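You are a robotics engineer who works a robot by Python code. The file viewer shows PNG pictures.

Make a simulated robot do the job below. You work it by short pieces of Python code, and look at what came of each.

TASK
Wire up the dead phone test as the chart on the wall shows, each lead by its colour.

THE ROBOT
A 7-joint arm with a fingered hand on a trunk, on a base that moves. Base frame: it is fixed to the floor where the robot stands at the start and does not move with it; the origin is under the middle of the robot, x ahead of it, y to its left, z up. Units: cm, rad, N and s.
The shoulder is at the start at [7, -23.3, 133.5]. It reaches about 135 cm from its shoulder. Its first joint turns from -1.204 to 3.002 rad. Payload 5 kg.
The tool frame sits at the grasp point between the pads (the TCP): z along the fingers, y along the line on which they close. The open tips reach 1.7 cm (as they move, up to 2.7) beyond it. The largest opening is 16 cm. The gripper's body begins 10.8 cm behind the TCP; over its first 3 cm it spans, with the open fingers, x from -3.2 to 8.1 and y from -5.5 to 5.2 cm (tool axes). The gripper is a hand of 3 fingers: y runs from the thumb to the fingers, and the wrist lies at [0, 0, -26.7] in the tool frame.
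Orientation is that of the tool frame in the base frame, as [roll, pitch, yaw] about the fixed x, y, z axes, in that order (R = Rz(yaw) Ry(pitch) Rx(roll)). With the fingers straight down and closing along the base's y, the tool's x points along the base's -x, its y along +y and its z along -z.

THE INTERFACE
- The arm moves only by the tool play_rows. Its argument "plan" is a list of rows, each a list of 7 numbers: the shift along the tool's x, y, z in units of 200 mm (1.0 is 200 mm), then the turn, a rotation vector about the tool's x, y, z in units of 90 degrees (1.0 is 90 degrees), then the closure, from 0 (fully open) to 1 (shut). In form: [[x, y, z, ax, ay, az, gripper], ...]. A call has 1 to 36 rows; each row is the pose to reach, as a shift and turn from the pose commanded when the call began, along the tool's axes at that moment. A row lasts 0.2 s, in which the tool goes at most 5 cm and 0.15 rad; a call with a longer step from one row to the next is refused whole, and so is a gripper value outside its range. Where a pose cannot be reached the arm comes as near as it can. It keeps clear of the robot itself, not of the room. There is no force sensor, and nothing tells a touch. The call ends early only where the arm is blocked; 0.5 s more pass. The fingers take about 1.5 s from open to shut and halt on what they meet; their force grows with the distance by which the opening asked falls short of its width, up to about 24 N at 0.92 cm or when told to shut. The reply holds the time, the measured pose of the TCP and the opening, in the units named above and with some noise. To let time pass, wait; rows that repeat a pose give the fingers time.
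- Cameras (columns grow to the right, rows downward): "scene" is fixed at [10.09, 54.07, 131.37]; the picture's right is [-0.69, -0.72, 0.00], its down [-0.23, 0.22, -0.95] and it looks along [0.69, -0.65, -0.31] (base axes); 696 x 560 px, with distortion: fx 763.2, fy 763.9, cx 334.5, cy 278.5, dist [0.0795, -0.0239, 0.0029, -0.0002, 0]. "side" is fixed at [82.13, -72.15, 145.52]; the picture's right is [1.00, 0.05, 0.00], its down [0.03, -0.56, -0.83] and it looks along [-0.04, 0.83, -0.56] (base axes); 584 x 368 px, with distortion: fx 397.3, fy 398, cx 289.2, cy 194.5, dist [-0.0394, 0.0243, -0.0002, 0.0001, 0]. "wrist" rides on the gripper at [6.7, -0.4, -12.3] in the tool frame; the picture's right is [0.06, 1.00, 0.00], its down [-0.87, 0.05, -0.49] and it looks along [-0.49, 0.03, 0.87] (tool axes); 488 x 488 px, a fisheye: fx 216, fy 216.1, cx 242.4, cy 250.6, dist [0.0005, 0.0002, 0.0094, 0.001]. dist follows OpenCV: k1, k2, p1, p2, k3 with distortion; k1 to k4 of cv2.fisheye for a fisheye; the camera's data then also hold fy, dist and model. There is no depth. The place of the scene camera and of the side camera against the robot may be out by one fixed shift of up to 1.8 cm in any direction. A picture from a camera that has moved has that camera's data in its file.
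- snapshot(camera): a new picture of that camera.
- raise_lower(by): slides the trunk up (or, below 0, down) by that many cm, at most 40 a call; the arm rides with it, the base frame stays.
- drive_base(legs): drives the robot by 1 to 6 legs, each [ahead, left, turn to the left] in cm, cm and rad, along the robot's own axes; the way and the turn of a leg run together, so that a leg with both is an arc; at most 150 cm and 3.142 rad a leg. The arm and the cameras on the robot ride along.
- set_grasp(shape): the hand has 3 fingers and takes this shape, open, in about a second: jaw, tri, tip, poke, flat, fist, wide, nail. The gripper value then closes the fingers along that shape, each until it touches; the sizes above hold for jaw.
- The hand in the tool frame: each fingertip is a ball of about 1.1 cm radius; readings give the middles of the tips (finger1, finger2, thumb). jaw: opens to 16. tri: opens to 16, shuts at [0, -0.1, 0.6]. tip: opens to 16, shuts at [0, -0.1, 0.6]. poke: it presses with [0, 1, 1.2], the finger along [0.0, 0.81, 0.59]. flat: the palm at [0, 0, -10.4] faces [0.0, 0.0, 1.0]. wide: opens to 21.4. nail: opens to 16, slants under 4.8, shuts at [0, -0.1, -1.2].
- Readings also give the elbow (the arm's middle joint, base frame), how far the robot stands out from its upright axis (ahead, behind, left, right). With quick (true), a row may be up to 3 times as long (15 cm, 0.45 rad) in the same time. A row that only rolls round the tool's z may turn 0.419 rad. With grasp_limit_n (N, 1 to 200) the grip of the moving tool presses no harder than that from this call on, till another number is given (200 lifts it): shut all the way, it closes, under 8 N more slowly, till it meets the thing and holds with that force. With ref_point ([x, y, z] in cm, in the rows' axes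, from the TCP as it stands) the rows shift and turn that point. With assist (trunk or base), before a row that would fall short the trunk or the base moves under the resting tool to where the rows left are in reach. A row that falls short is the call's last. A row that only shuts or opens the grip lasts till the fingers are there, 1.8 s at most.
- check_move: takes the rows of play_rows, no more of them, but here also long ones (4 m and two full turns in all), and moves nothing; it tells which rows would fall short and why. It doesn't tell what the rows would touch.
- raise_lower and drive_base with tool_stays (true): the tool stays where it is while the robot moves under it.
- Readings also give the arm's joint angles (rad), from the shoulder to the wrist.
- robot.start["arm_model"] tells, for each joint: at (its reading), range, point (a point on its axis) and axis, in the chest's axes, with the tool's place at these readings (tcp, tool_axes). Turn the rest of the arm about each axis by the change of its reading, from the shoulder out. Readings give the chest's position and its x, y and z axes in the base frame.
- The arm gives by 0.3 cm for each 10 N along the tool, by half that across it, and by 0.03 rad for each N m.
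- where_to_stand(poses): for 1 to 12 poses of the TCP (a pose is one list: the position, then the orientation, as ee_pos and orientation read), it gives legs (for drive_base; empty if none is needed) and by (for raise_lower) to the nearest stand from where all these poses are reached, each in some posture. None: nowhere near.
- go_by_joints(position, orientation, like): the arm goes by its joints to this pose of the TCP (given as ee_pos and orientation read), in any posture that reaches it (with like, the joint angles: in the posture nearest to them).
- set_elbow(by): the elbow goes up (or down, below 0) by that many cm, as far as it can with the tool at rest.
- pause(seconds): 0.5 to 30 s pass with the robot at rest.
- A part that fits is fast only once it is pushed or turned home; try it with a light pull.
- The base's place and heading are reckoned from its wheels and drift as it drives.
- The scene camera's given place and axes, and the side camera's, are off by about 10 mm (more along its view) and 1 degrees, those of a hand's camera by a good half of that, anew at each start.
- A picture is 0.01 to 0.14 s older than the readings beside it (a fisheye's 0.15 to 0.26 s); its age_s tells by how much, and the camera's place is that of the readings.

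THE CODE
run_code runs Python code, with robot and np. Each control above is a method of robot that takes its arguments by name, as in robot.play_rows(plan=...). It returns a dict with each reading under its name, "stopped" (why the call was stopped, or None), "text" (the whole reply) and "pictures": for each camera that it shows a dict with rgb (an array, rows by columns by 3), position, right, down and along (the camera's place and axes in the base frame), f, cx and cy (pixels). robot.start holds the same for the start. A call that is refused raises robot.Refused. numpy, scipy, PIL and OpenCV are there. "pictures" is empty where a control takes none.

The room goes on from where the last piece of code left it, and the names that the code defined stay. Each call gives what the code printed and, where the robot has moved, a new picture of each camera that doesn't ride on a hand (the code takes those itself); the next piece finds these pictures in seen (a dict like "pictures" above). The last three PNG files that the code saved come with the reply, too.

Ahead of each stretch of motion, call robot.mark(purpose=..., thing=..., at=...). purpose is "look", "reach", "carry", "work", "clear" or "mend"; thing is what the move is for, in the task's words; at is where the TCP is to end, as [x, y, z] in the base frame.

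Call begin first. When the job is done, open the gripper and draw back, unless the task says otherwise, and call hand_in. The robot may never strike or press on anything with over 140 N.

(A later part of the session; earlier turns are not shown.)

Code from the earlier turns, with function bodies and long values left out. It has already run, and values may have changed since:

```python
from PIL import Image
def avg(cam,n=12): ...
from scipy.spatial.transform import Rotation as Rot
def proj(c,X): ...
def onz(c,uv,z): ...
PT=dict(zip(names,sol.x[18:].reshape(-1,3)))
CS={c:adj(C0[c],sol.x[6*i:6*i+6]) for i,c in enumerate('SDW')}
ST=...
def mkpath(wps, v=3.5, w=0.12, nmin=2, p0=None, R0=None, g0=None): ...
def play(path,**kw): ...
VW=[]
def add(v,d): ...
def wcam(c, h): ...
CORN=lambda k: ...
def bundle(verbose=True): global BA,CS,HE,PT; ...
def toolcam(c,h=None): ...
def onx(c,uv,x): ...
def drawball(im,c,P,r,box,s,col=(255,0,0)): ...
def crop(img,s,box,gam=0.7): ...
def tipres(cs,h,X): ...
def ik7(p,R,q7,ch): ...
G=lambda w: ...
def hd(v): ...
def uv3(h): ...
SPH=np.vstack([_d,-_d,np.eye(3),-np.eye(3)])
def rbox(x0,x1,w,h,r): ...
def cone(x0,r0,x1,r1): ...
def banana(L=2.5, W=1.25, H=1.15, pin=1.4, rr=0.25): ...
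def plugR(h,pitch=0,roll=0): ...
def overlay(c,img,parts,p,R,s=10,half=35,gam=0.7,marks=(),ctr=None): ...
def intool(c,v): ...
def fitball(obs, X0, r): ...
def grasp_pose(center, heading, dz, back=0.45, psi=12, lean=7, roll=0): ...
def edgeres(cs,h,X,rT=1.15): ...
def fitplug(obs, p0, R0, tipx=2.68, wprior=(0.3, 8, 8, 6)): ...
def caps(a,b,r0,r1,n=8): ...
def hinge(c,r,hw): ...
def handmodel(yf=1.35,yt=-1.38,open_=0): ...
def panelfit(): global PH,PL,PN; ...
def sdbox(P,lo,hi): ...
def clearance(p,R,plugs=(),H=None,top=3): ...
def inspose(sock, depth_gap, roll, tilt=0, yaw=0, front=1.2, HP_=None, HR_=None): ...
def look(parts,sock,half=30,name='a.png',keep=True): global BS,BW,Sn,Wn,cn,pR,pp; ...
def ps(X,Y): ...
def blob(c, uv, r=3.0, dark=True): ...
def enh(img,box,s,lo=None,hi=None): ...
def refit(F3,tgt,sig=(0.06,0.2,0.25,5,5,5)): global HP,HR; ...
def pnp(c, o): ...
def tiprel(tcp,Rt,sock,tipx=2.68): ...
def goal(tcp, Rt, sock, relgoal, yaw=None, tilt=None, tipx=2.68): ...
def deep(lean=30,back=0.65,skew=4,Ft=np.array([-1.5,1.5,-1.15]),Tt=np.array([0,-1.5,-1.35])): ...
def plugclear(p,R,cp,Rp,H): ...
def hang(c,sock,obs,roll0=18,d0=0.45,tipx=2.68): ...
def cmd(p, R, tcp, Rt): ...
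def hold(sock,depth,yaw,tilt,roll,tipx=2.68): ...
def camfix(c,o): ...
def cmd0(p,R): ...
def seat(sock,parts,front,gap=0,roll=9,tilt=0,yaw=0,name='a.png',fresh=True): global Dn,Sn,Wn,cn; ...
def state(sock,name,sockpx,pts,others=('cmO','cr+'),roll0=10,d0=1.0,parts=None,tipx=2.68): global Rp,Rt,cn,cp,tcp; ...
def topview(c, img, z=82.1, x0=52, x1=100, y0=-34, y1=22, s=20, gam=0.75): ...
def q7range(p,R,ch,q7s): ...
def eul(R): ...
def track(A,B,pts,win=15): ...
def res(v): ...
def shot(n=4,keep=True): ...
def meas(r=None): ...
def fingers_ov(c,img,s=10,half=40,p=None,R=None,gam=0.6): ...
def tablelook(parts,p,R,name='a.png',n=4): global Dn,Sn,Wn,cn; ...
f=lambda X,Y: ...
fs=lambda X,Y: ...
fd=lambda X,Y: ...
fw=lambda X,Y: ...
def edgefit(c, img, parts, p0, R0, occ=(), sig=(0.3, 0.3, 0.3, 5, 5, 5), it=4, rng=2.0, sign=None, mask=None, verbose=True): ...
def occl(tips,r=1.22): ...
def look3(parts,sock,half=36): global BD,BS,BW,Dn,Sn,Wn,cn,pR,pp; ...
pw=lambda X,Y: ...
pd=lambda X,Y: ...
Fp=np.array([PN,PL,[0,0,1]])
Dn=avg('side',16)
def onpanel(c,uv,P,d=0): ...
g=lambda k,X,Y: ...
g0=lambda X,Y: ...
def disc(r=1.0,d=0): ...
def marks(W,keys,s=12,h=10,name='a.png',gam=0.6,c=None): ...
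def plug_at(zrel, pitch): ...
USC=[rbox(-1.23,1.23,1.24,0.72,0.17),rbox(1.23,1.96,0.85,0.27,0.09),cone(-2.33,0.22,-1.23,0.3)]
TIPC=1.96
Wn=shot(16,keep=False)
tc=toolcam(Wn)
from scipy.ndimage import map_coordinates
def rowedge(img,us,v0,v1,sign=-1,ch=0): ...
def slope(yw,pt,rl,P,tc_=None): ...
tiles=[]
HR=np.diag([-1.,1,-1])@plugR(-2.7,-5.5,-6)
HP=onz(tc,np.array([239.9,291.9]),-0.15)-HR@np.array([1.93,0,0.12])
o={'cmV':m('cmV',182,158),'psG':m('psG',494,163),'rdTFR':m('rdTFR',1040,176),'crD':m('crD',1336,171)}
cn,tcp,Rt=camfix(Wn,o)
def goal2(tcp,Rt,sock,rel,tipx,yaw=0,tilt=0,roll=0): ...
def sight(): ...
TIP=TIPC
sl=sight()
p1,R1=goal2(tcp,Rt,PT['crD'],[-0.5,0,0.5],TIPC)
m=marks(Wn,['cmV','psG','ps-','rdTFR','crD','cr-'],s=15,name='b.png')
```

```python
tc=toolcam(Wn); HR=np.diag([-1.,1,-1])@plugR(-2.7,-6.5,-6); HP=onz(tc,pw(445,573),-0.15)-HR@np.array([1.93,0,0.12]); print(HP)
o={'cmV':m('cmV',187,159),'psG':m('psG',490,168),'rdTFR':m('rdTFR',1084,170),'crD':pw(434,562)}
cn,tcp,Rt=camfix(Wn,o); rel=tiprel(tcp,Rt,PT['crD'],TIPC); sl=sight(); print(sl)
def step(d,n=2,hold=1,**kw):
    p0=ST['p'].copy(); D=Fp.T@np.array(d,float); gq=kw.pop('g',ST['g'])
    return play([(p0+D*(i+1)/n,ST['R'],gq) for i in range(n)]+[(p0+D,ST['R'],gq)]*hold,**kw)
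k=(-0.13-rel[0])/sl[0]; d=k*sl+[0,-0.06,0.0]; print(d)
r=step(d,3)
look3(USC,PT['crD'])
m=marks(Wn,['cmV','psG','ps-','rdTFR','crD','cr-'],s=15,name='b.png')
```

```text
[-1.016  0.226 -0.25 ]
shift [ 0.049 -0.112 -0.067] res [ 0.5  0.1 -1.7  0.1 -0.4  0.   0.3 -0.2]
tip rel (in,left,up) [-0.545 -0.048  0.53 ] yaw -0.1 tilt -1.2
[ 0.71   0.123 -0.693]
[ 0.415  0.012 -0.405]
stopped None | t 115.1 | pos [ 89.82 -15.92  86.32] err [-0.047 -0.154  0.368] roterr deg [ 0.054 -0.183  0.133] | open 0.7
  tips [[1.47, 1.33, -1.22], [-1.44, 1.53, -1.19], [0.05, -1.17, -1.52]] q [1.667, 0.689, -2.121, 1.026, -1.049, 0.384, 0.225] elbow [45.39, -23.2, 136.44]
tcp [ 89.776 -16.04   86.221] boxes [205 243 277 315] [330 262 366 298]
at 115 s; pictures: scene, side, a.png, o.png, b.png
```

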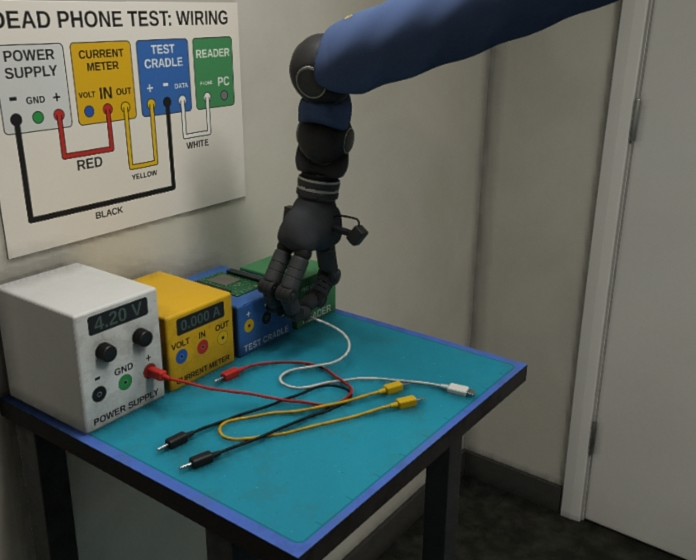

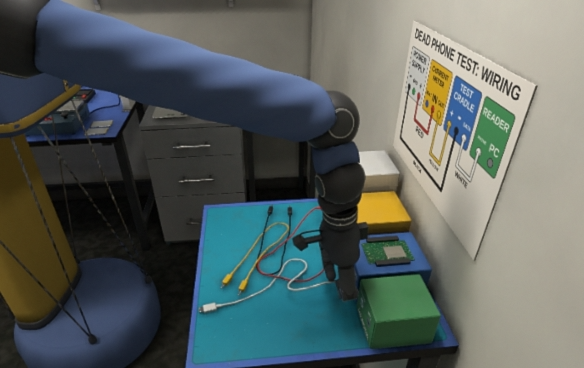

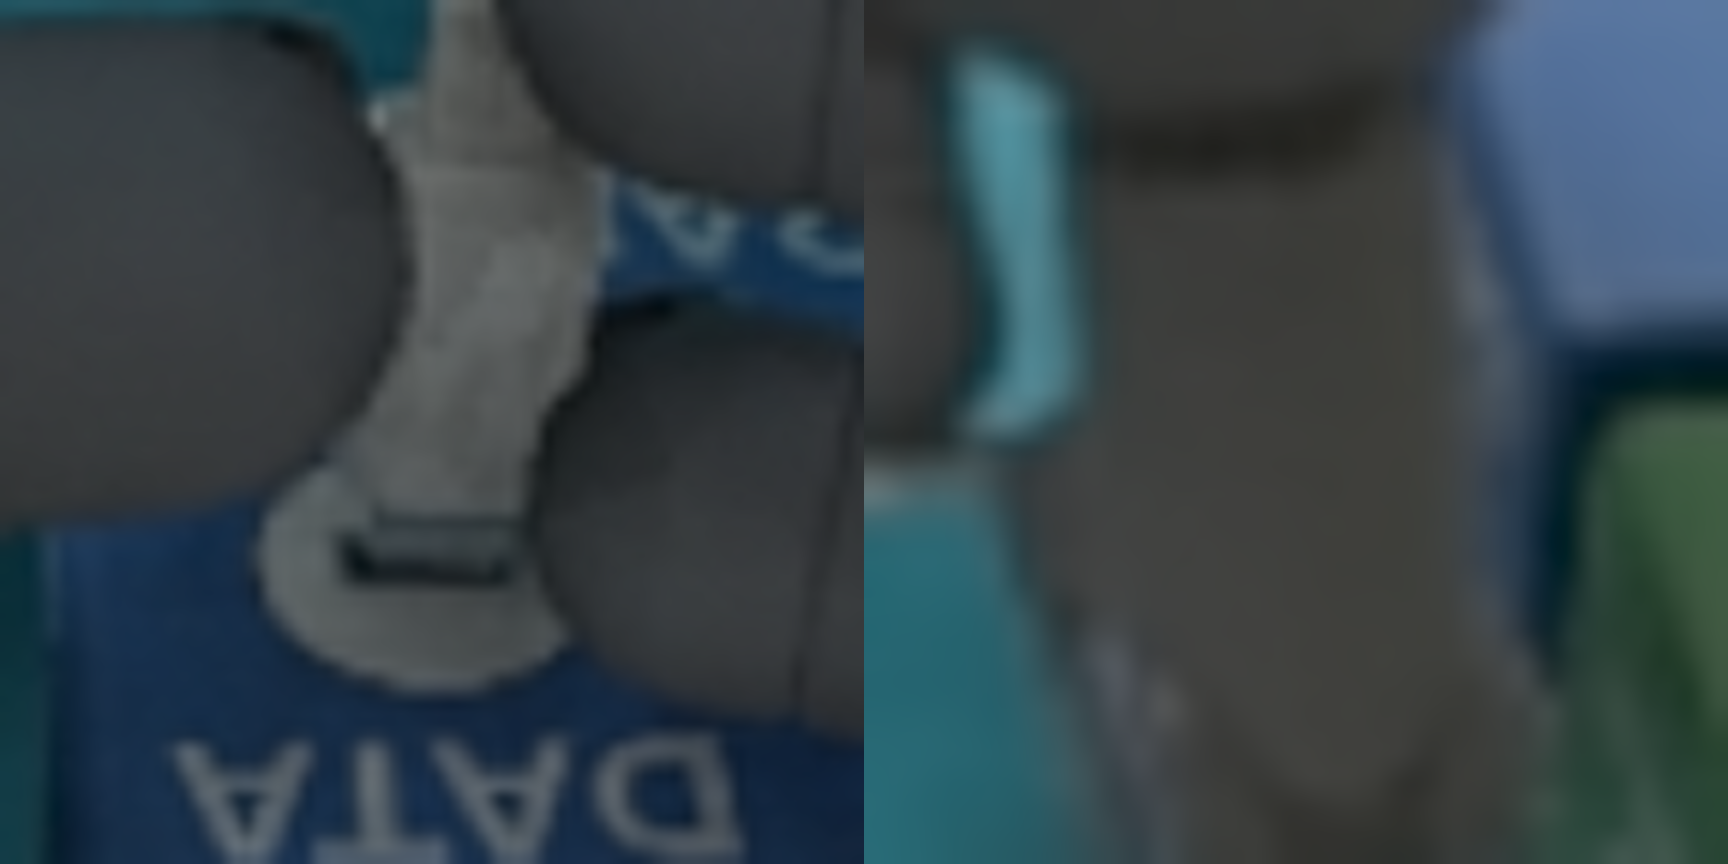

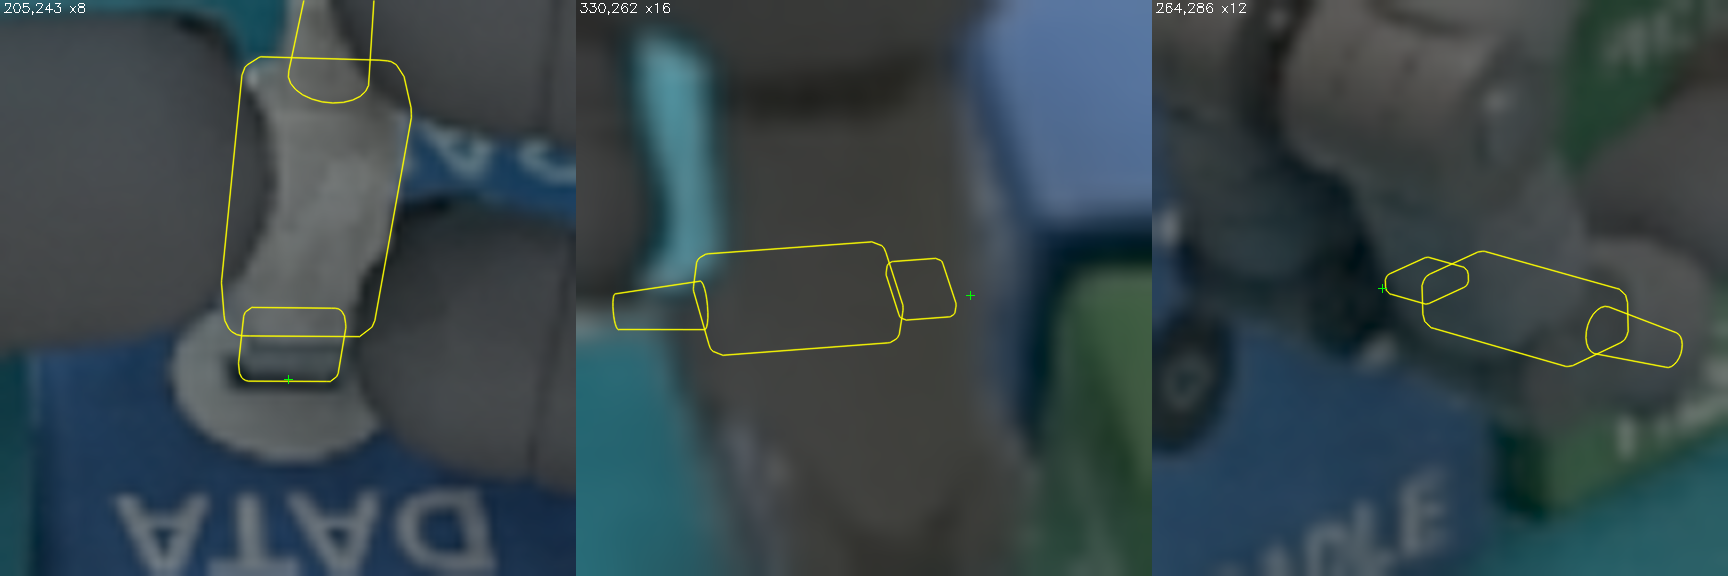

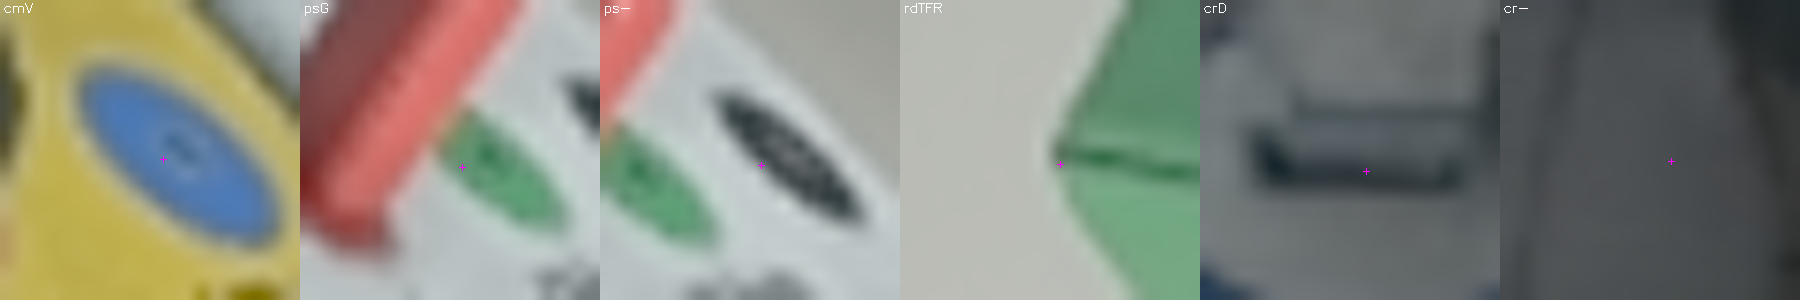

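```python
o={'cmV':m('cmV',182,152),'psG':m('psG',490,158),'rdTFR':m('rdTFR',1055,153),'crD':pw(425,563)}
cn,tcp,Rt=camfix(Wn,o); rel=tiprel(tcp,Rt,PT['crD'],TIPC)
robot.mark(purpose='work',thing="white lead's small plug into the cradle's DATA socket",at=[float(x) for x in ST['p']+0.9*PN])
p0=ST['p'].copy()
r=play([(p0+Fp.T@np.array(d),ST['R'],ST['g']) for d in ([0.05,-0.1,-0.03],[0.2,-0.11,-0.07],[0.33,-0.11,-0.08],[0.33,-0.11,-0.08])])
look3(USC,PT['crD'])
m=marks(Wn,['cmV','psG','ps-','rdTFR','crD','cr-'],s=15,name='b.png')
```

```text
shift [ 0.083  0.052 -0.03 ] res [-0.3 -0.1 -1.8  0.5 -0.8  0.4  1.4 -0.4]
tip rel (in,left,up) [-0.234 -0.036  0.222] yaw 0.0 tilt -0.9
stopped None | t 116.1 | pos [ 89.9  -16.01  86.32] err [-0.31  -0.185  0.448] roterr deg [ 0.054 -0.182  0.248] | open 0.72
  tips [[1.47, 1.33, -1.22], [-1.44, 1.53, -1.19], [0.05, -1.17, -1.52]] q [1.663, 0.684, -2.121, 1.014, -1.049, 0.389, 0.218] elbow [45.62, -22.74, 136.44]
tcp [ 90.069 -16.088  86.101] boxes [206 242 278 314] [331 262 367 298]
at 116 s; pictures: scene, side, a.png, o.png, b.png
```

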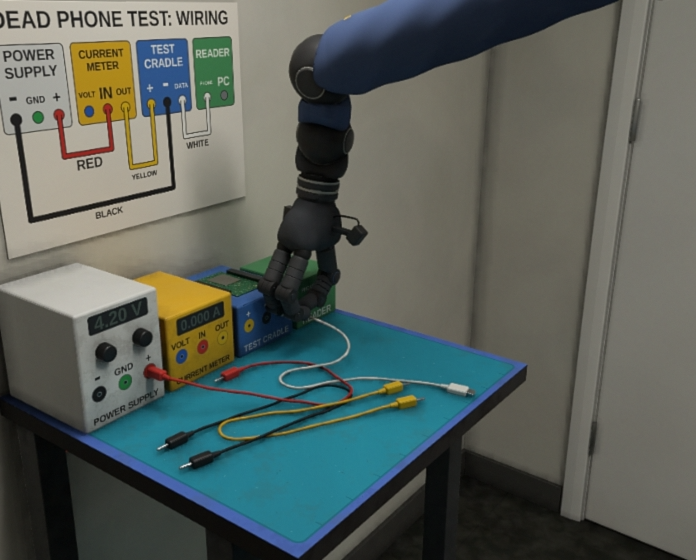

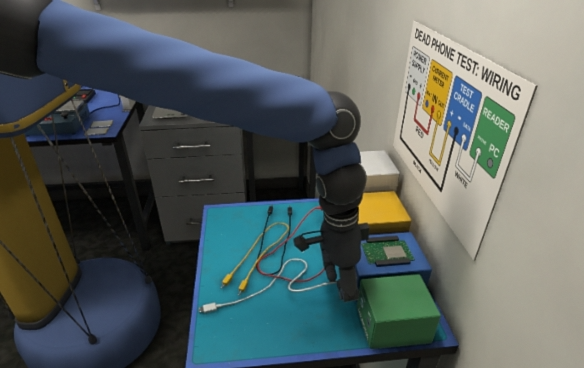

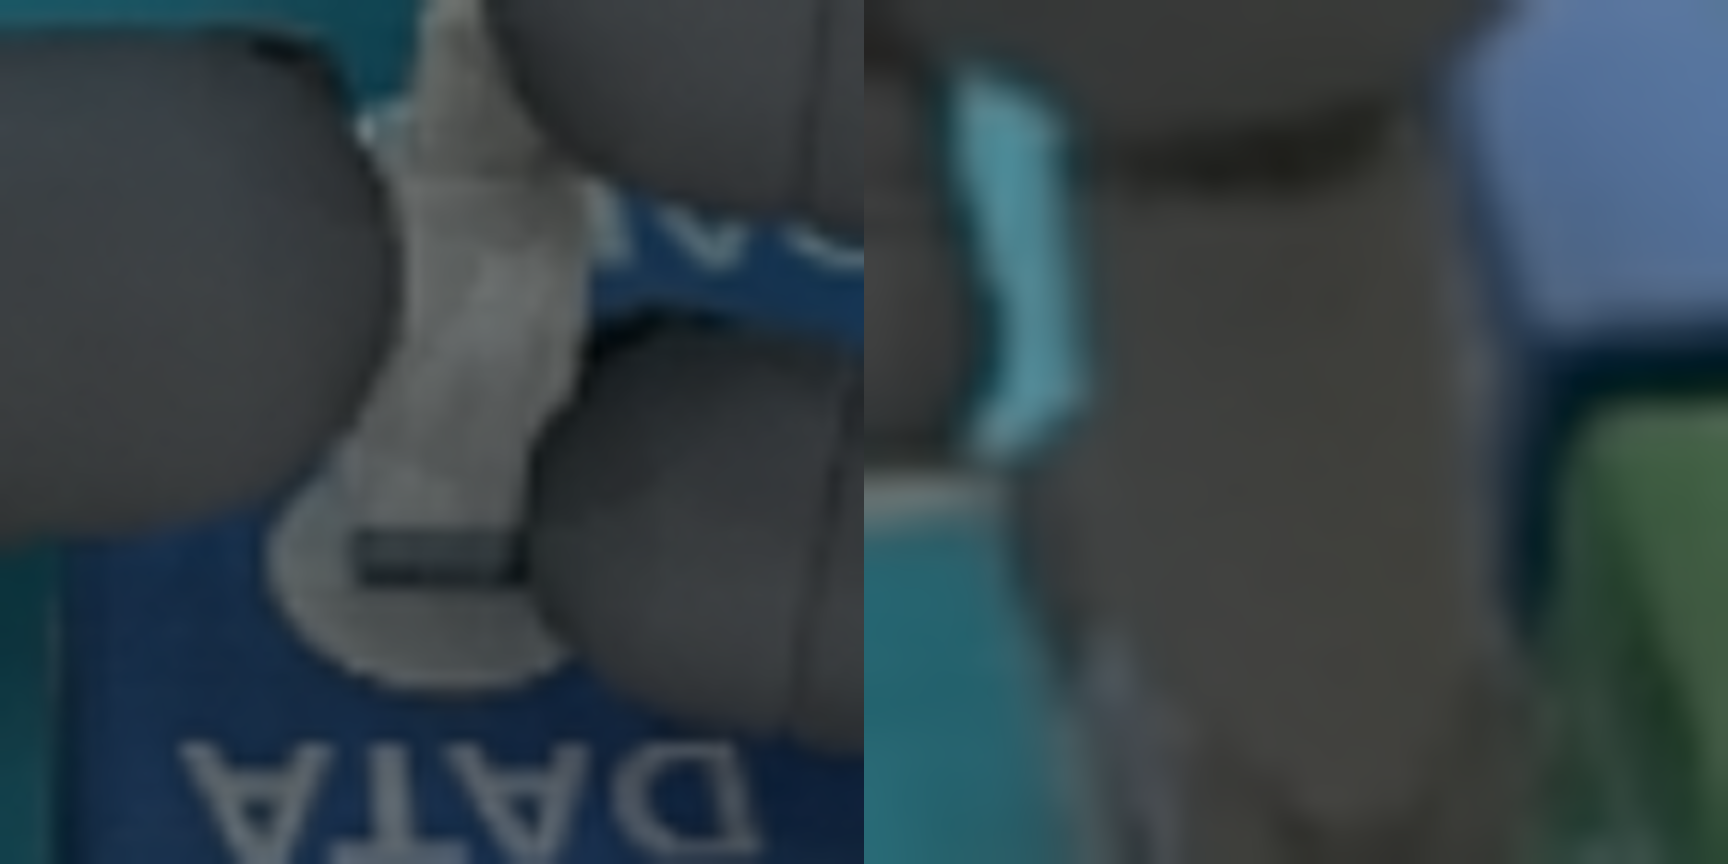

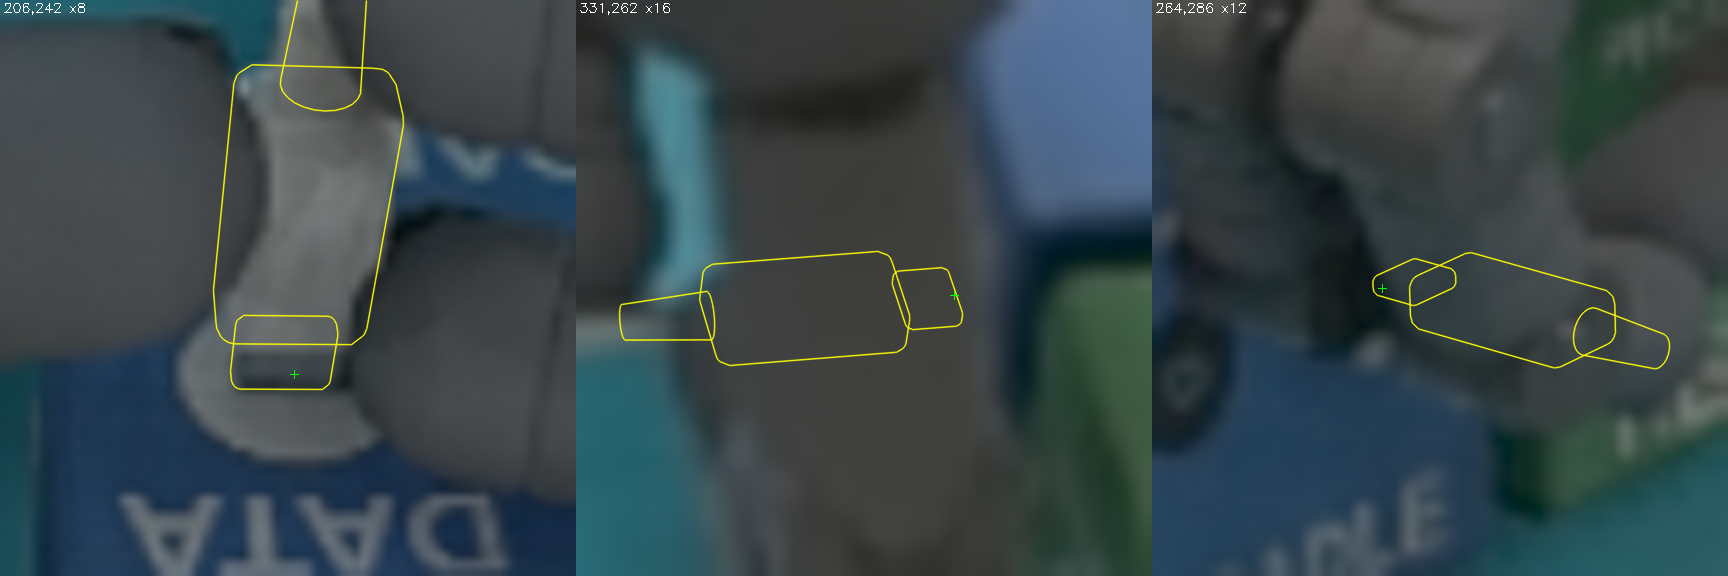

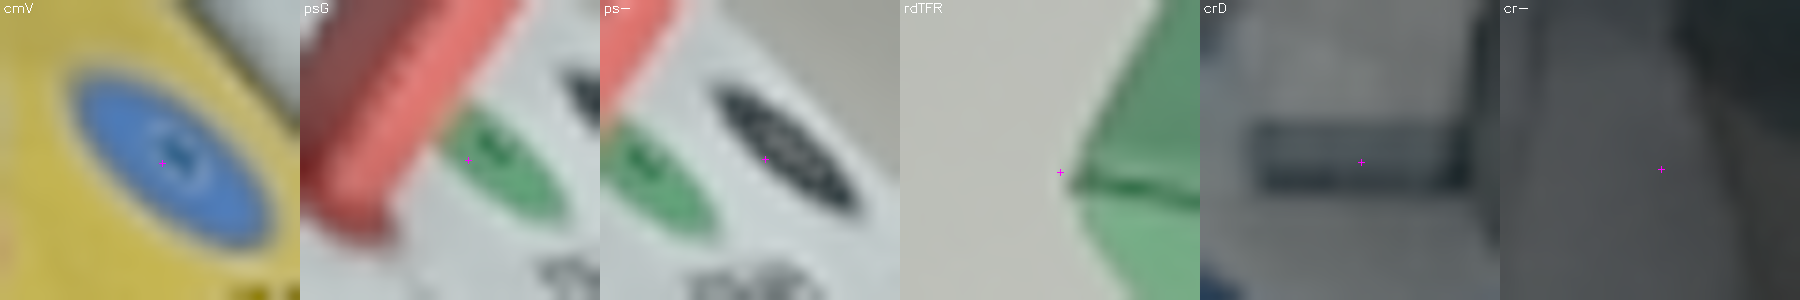

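```python
o={'cmV':m('cmV',176,154),'psG':m('psG',494,153),'rdTFR':m('rdTFR',1068,187),'crD':pw(441,564)}
cn,tcp,Rt=camfix(Wn,o); rel=tiprel(tcp,Rt,PT['crD'],TIPC)
r=step([0.33,0.02,-0.06],2)
look3(USC,PT['crD'])
m=marks(Wn,['cmV','psG','ps-','rdTFR','crD','cr-'],s=15,name='b.png')
```

```text
shift [ 0.017 -0.002 -0.047] res [ 0.3  0.6 -2.  -0.2 -0.8 -0.7  1.2  0.4]
tip rel (in,left,up) [-0.026 -0.164  0.089] yaw 0.1 tilt -0.8
stopped None | t 117.0 | pos [ 90.34 -15.86  86.05] err [-0.193 -0.104  0.238] roterr deg [ 0.043 -0.126  0.191] | open 0.7
  tips [[1.47, 1.33, -1.22], [-1.44, 1.53, -1.19], [0.05, -1.17, -1.52]] q [1.66, 0.675, -2.122, 1.0, -1.051, 0.394, 0.215] elbow [46.09, -22.41, 136.29]
tcp [ 90.375 -16.039  85.92 ] boxes [207 241 279 313] [332 262 368 298]
at 117 s; pictures: scene, side, a.png, o.png, b.png
```

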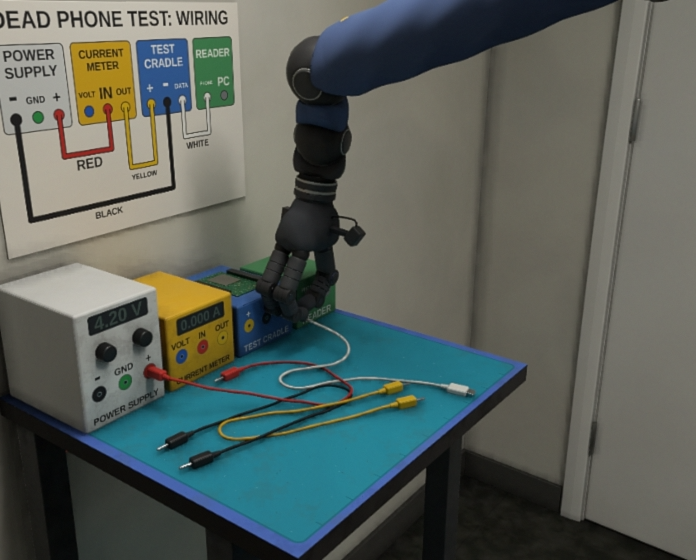

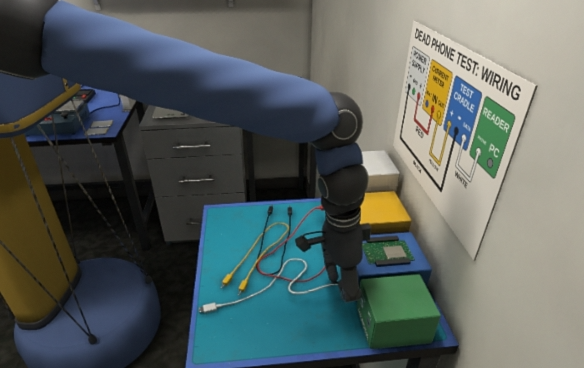

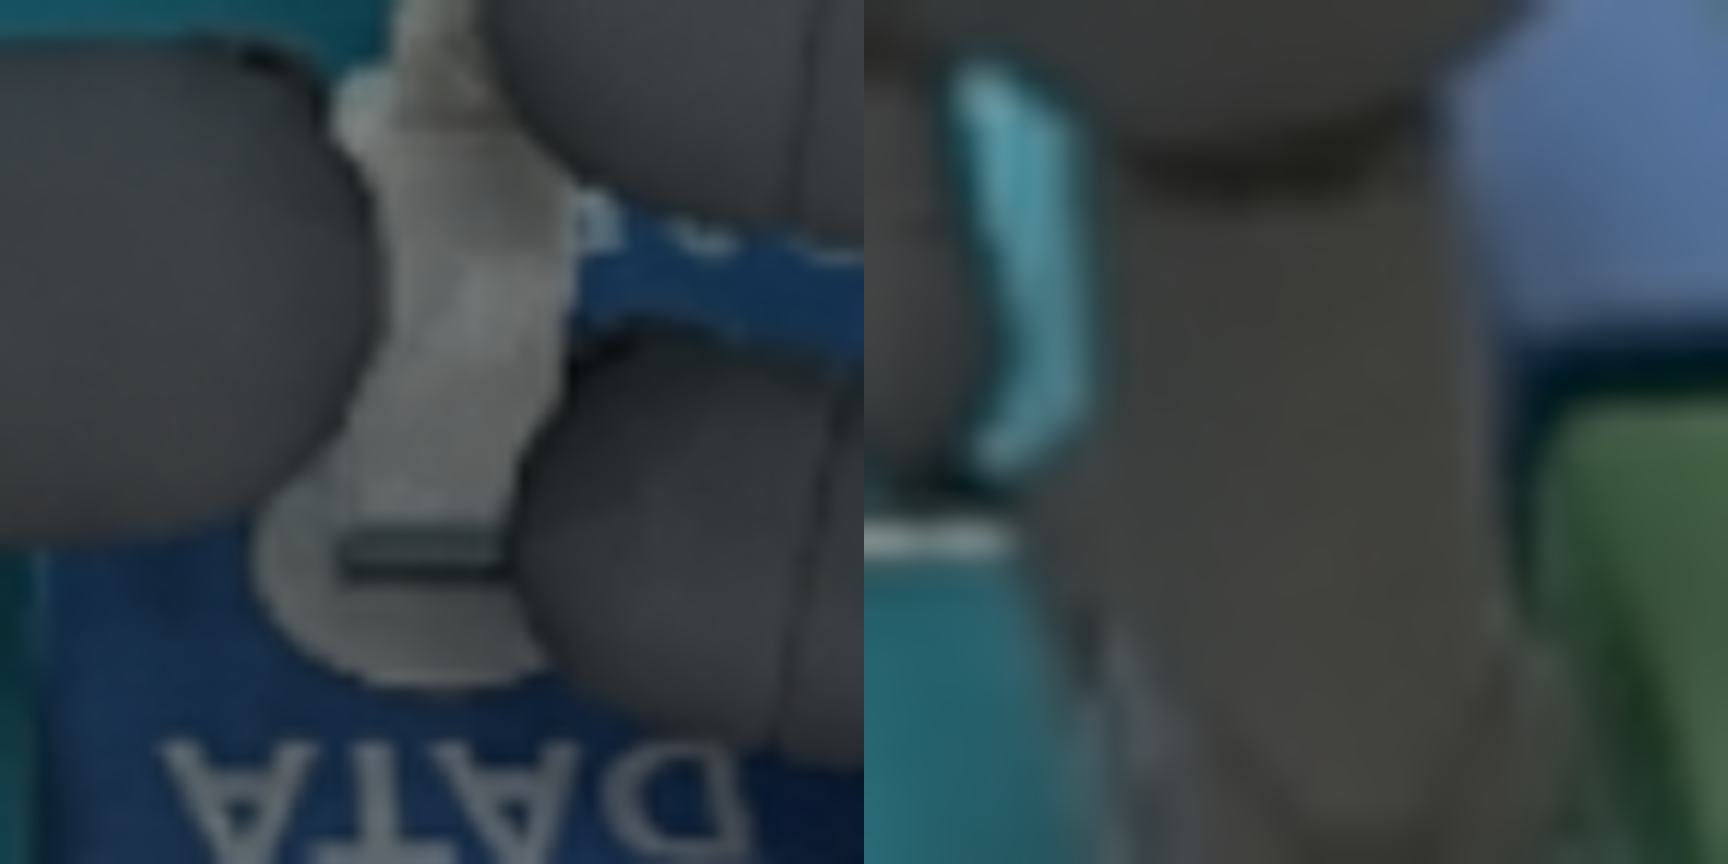

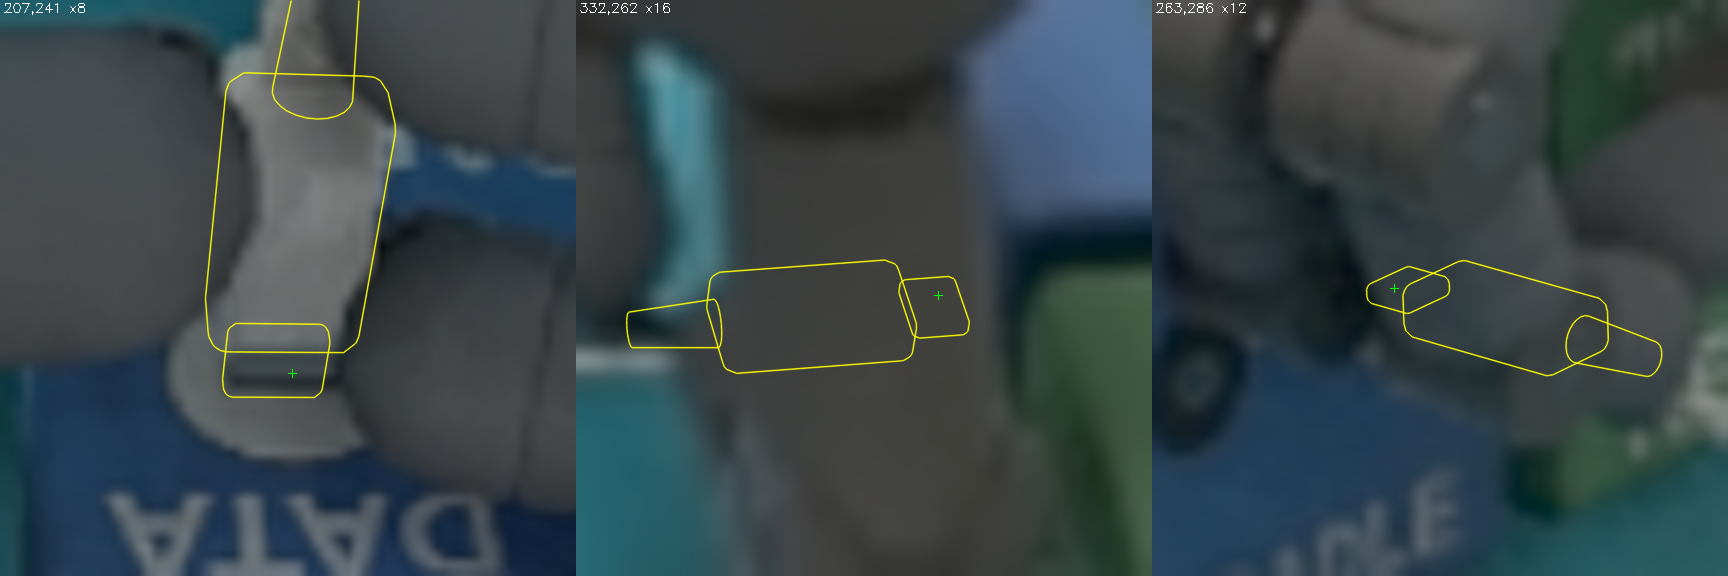

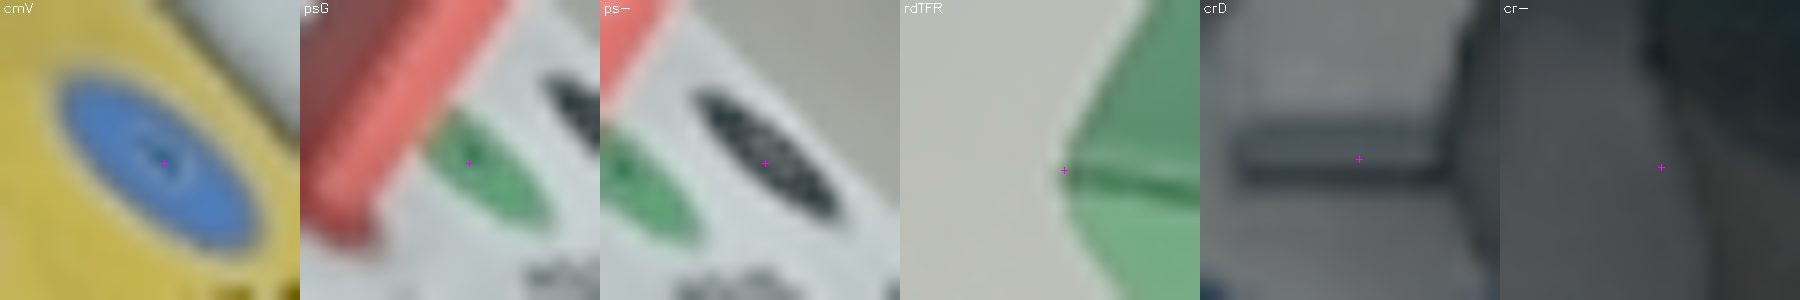

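```python
o={'cmV':m('cmV',161,160),'psG':m('psG',474,158),'rdTFR':m('rdTFR',1060,174),'crD':pw(428,563)}
cn,tcp,Rt=camfix(Wn,o); print(tcp); rel=tiprel(tcp,Rt,PT['crD'],TIPC)
cp,Rp=hang(cn,PT['crD'],[(cn,[1.2,0,0.34],pw(428,524)),(cn,[-1.17,0,0.34],pw(468,136)),(cn,[-1.2,-0.55,-0.25],pw(345,82))],roll0=0,d0=0.2,tipx=TIPC)
print('tips in plug frame',[(Rp.T@(tcp+Rt@t-cp)).round(2) for t in Wn['tips']])
cord=[cone(-4.0,0.16,-2.33,0.16)]; balls=[((t+1.05*SPH)@Rt.T+tcp-cp)@Rp for t in Wn['tips']]
Sn=avg('scene',12)
Image.fromarray(np.hstack([overlay(cn,Wn['f32'],USC,cp,Rp,9,36),overlay(CS['D'],Dn['f32'],USC+cord+balls,cp,Rp,18,18,0.6,ctr=tcp+Rt@[1,0,-0.5]),overlay(CS['S'],Sn['f32'],USC+cord+balls,cp,Rp,9,36,0.6,ctr=tcp+Rt@[1,0,-0.5])])).save('a.png')
Image.fromarray(np.hstack([enh(c_['f32'],[210,205,275,315],10,10,170) for c_ in (VW[-3],VW[-2],VW[-1])])).save('b.png')
```

```text
shift [-0.02   0.054 -0.005] res [ 0.5  0.3 -1.   0.4 -0.3  0.1  0.5 -0.5]
[ 90.355 -15.985  85.915]
tip rel (in,left,up) [ 0.256 -0.1   -0.058] yaw 0.2 tilt -1.0
depth,yaw,tilt,roll [0.27  2.156 8.882 1.944] [ 2.2  0.4 -1.1  0.4  0.6 -0.7  0.2  0.1]
tips in plug frame [array([-2.42,  1.01,  1.41]), array([0.48, 1.2 , 1.24]), array([-1.  , -1.51,  1.47])]
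at 117 s; pictures: a.png, b.png
```

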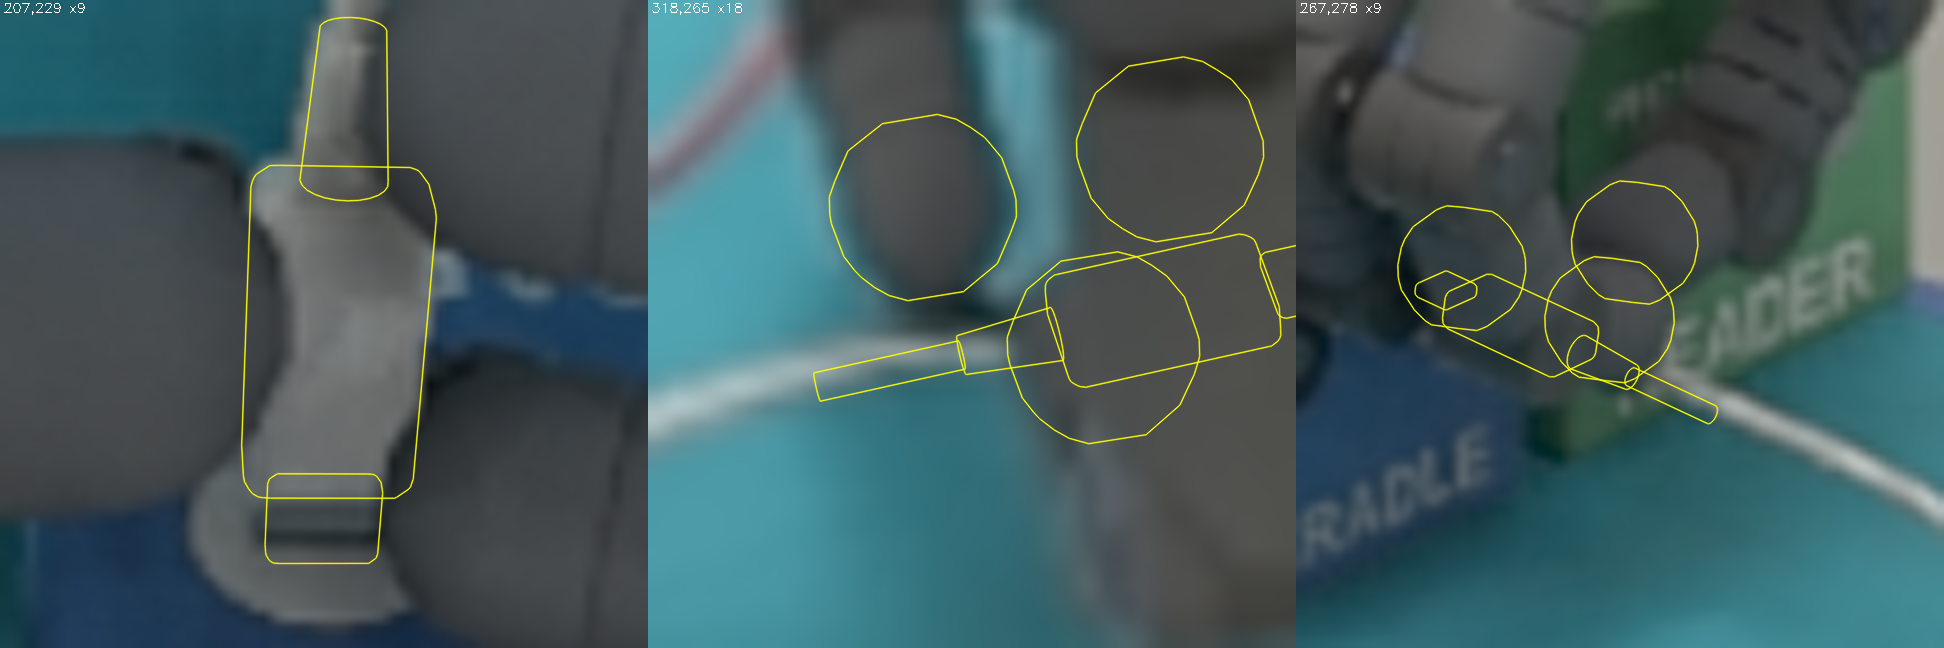

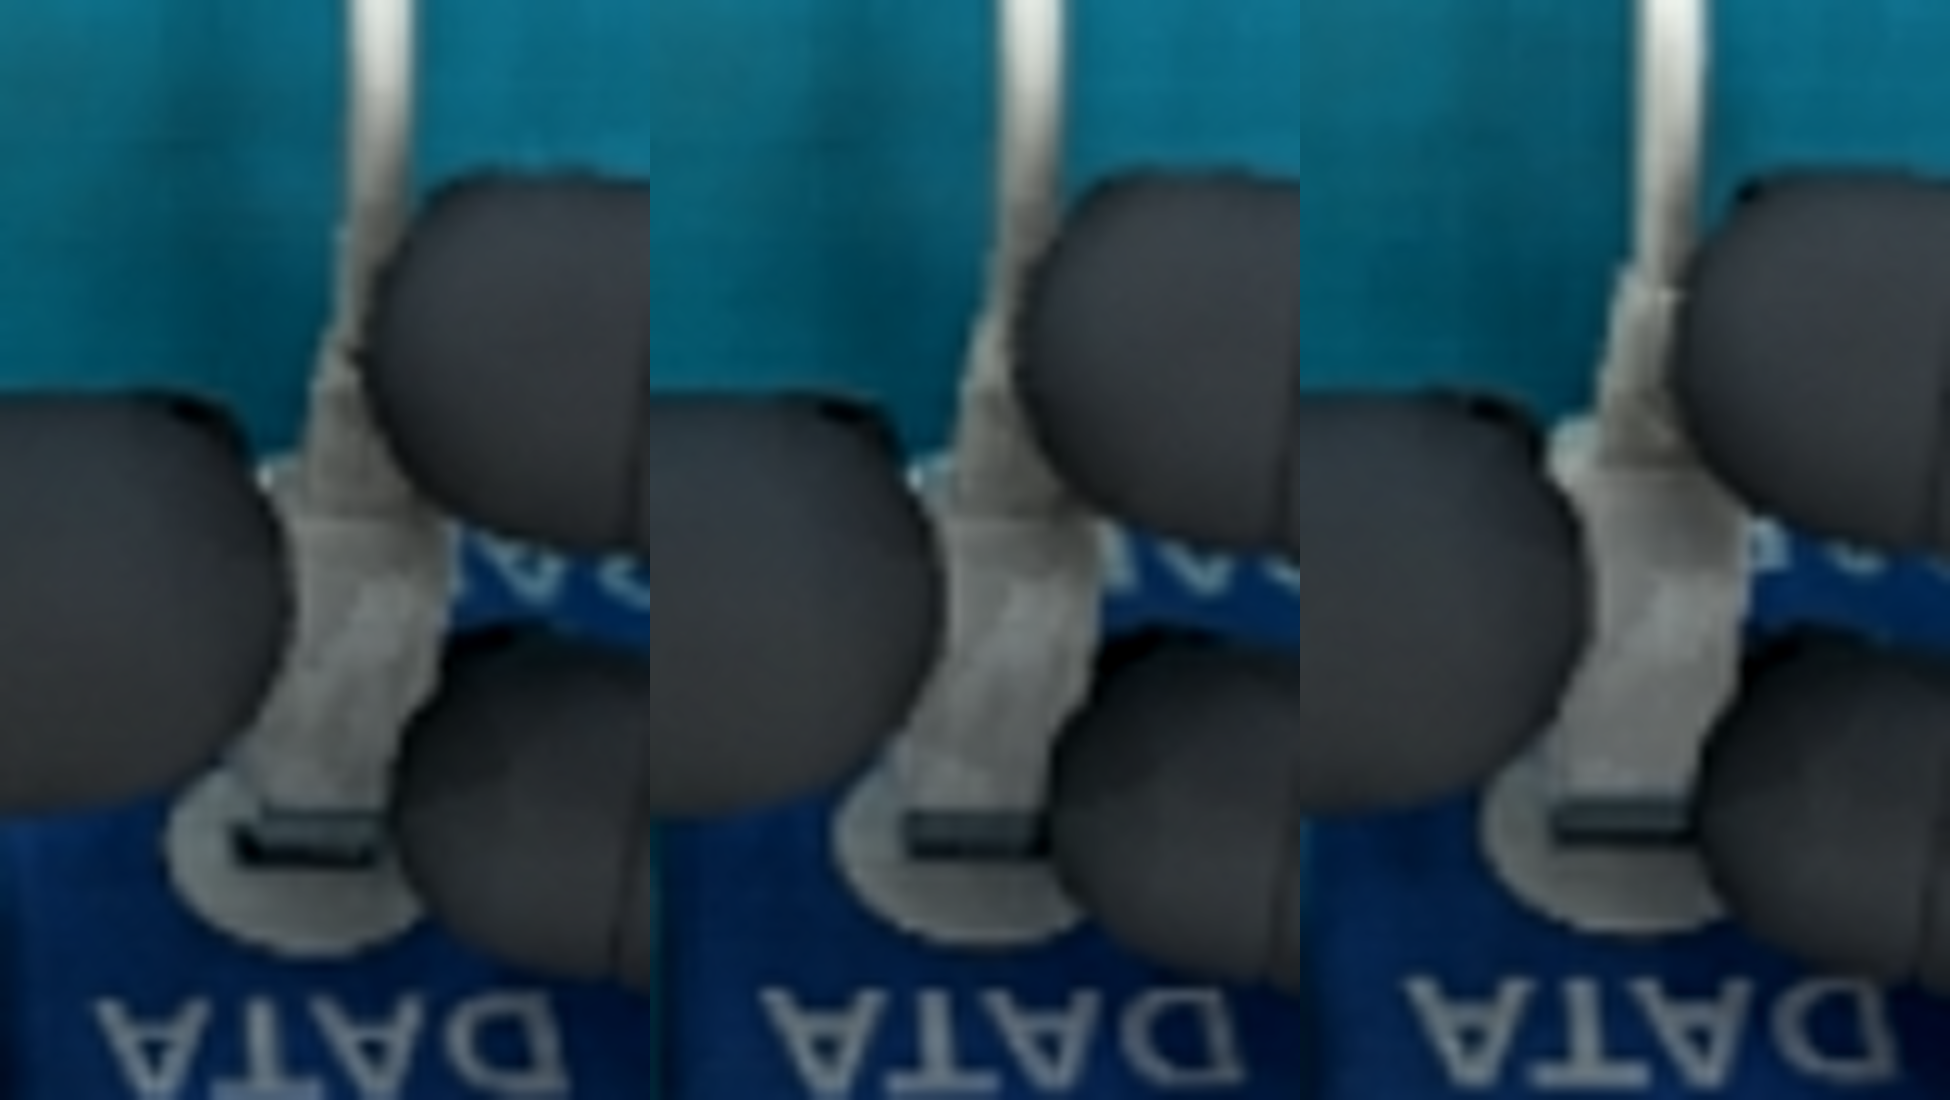

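```python
p0=ST['p'].copy()
r=play([(p0+Fp.T@np.array(d),ST['R'],gq) for d,gq in (([0.02,0.02,0.2],ST['g']),([0.03,0.04,0.4],ST['g']),([0.03,0.04,0.4],1.0))],grasp_limit_n=22)
look3(USC,PT['crD'])
m=marks(Wn,['cmV','psG','ps-','rdTFR','crD','cr-'],s=15,name='b.png')
```

```text
stopped None | t 117.7 | pos [ 90.33 -15.87  86.3 ] err [-0.227 -0.159  0.088] roterr deg [-0.28   0.045  0.105] | open 0.48
  tips [[1.47, 1.33, -1.22], [-1.46, 1.67, -1.12], [0.04, -1.29, -1.36]] q [1.663, 0.674, -2.122, 0.998, -1.058, 0.396, 0.215] elbow [46.15, -22.45, 136.39]
tcp [ 90.341 -16.03   86.315] boxes [206 240 278 312] [332 261 368 297]
at 118 s; pictures: scene, side, a.png, o.png, b.png
```

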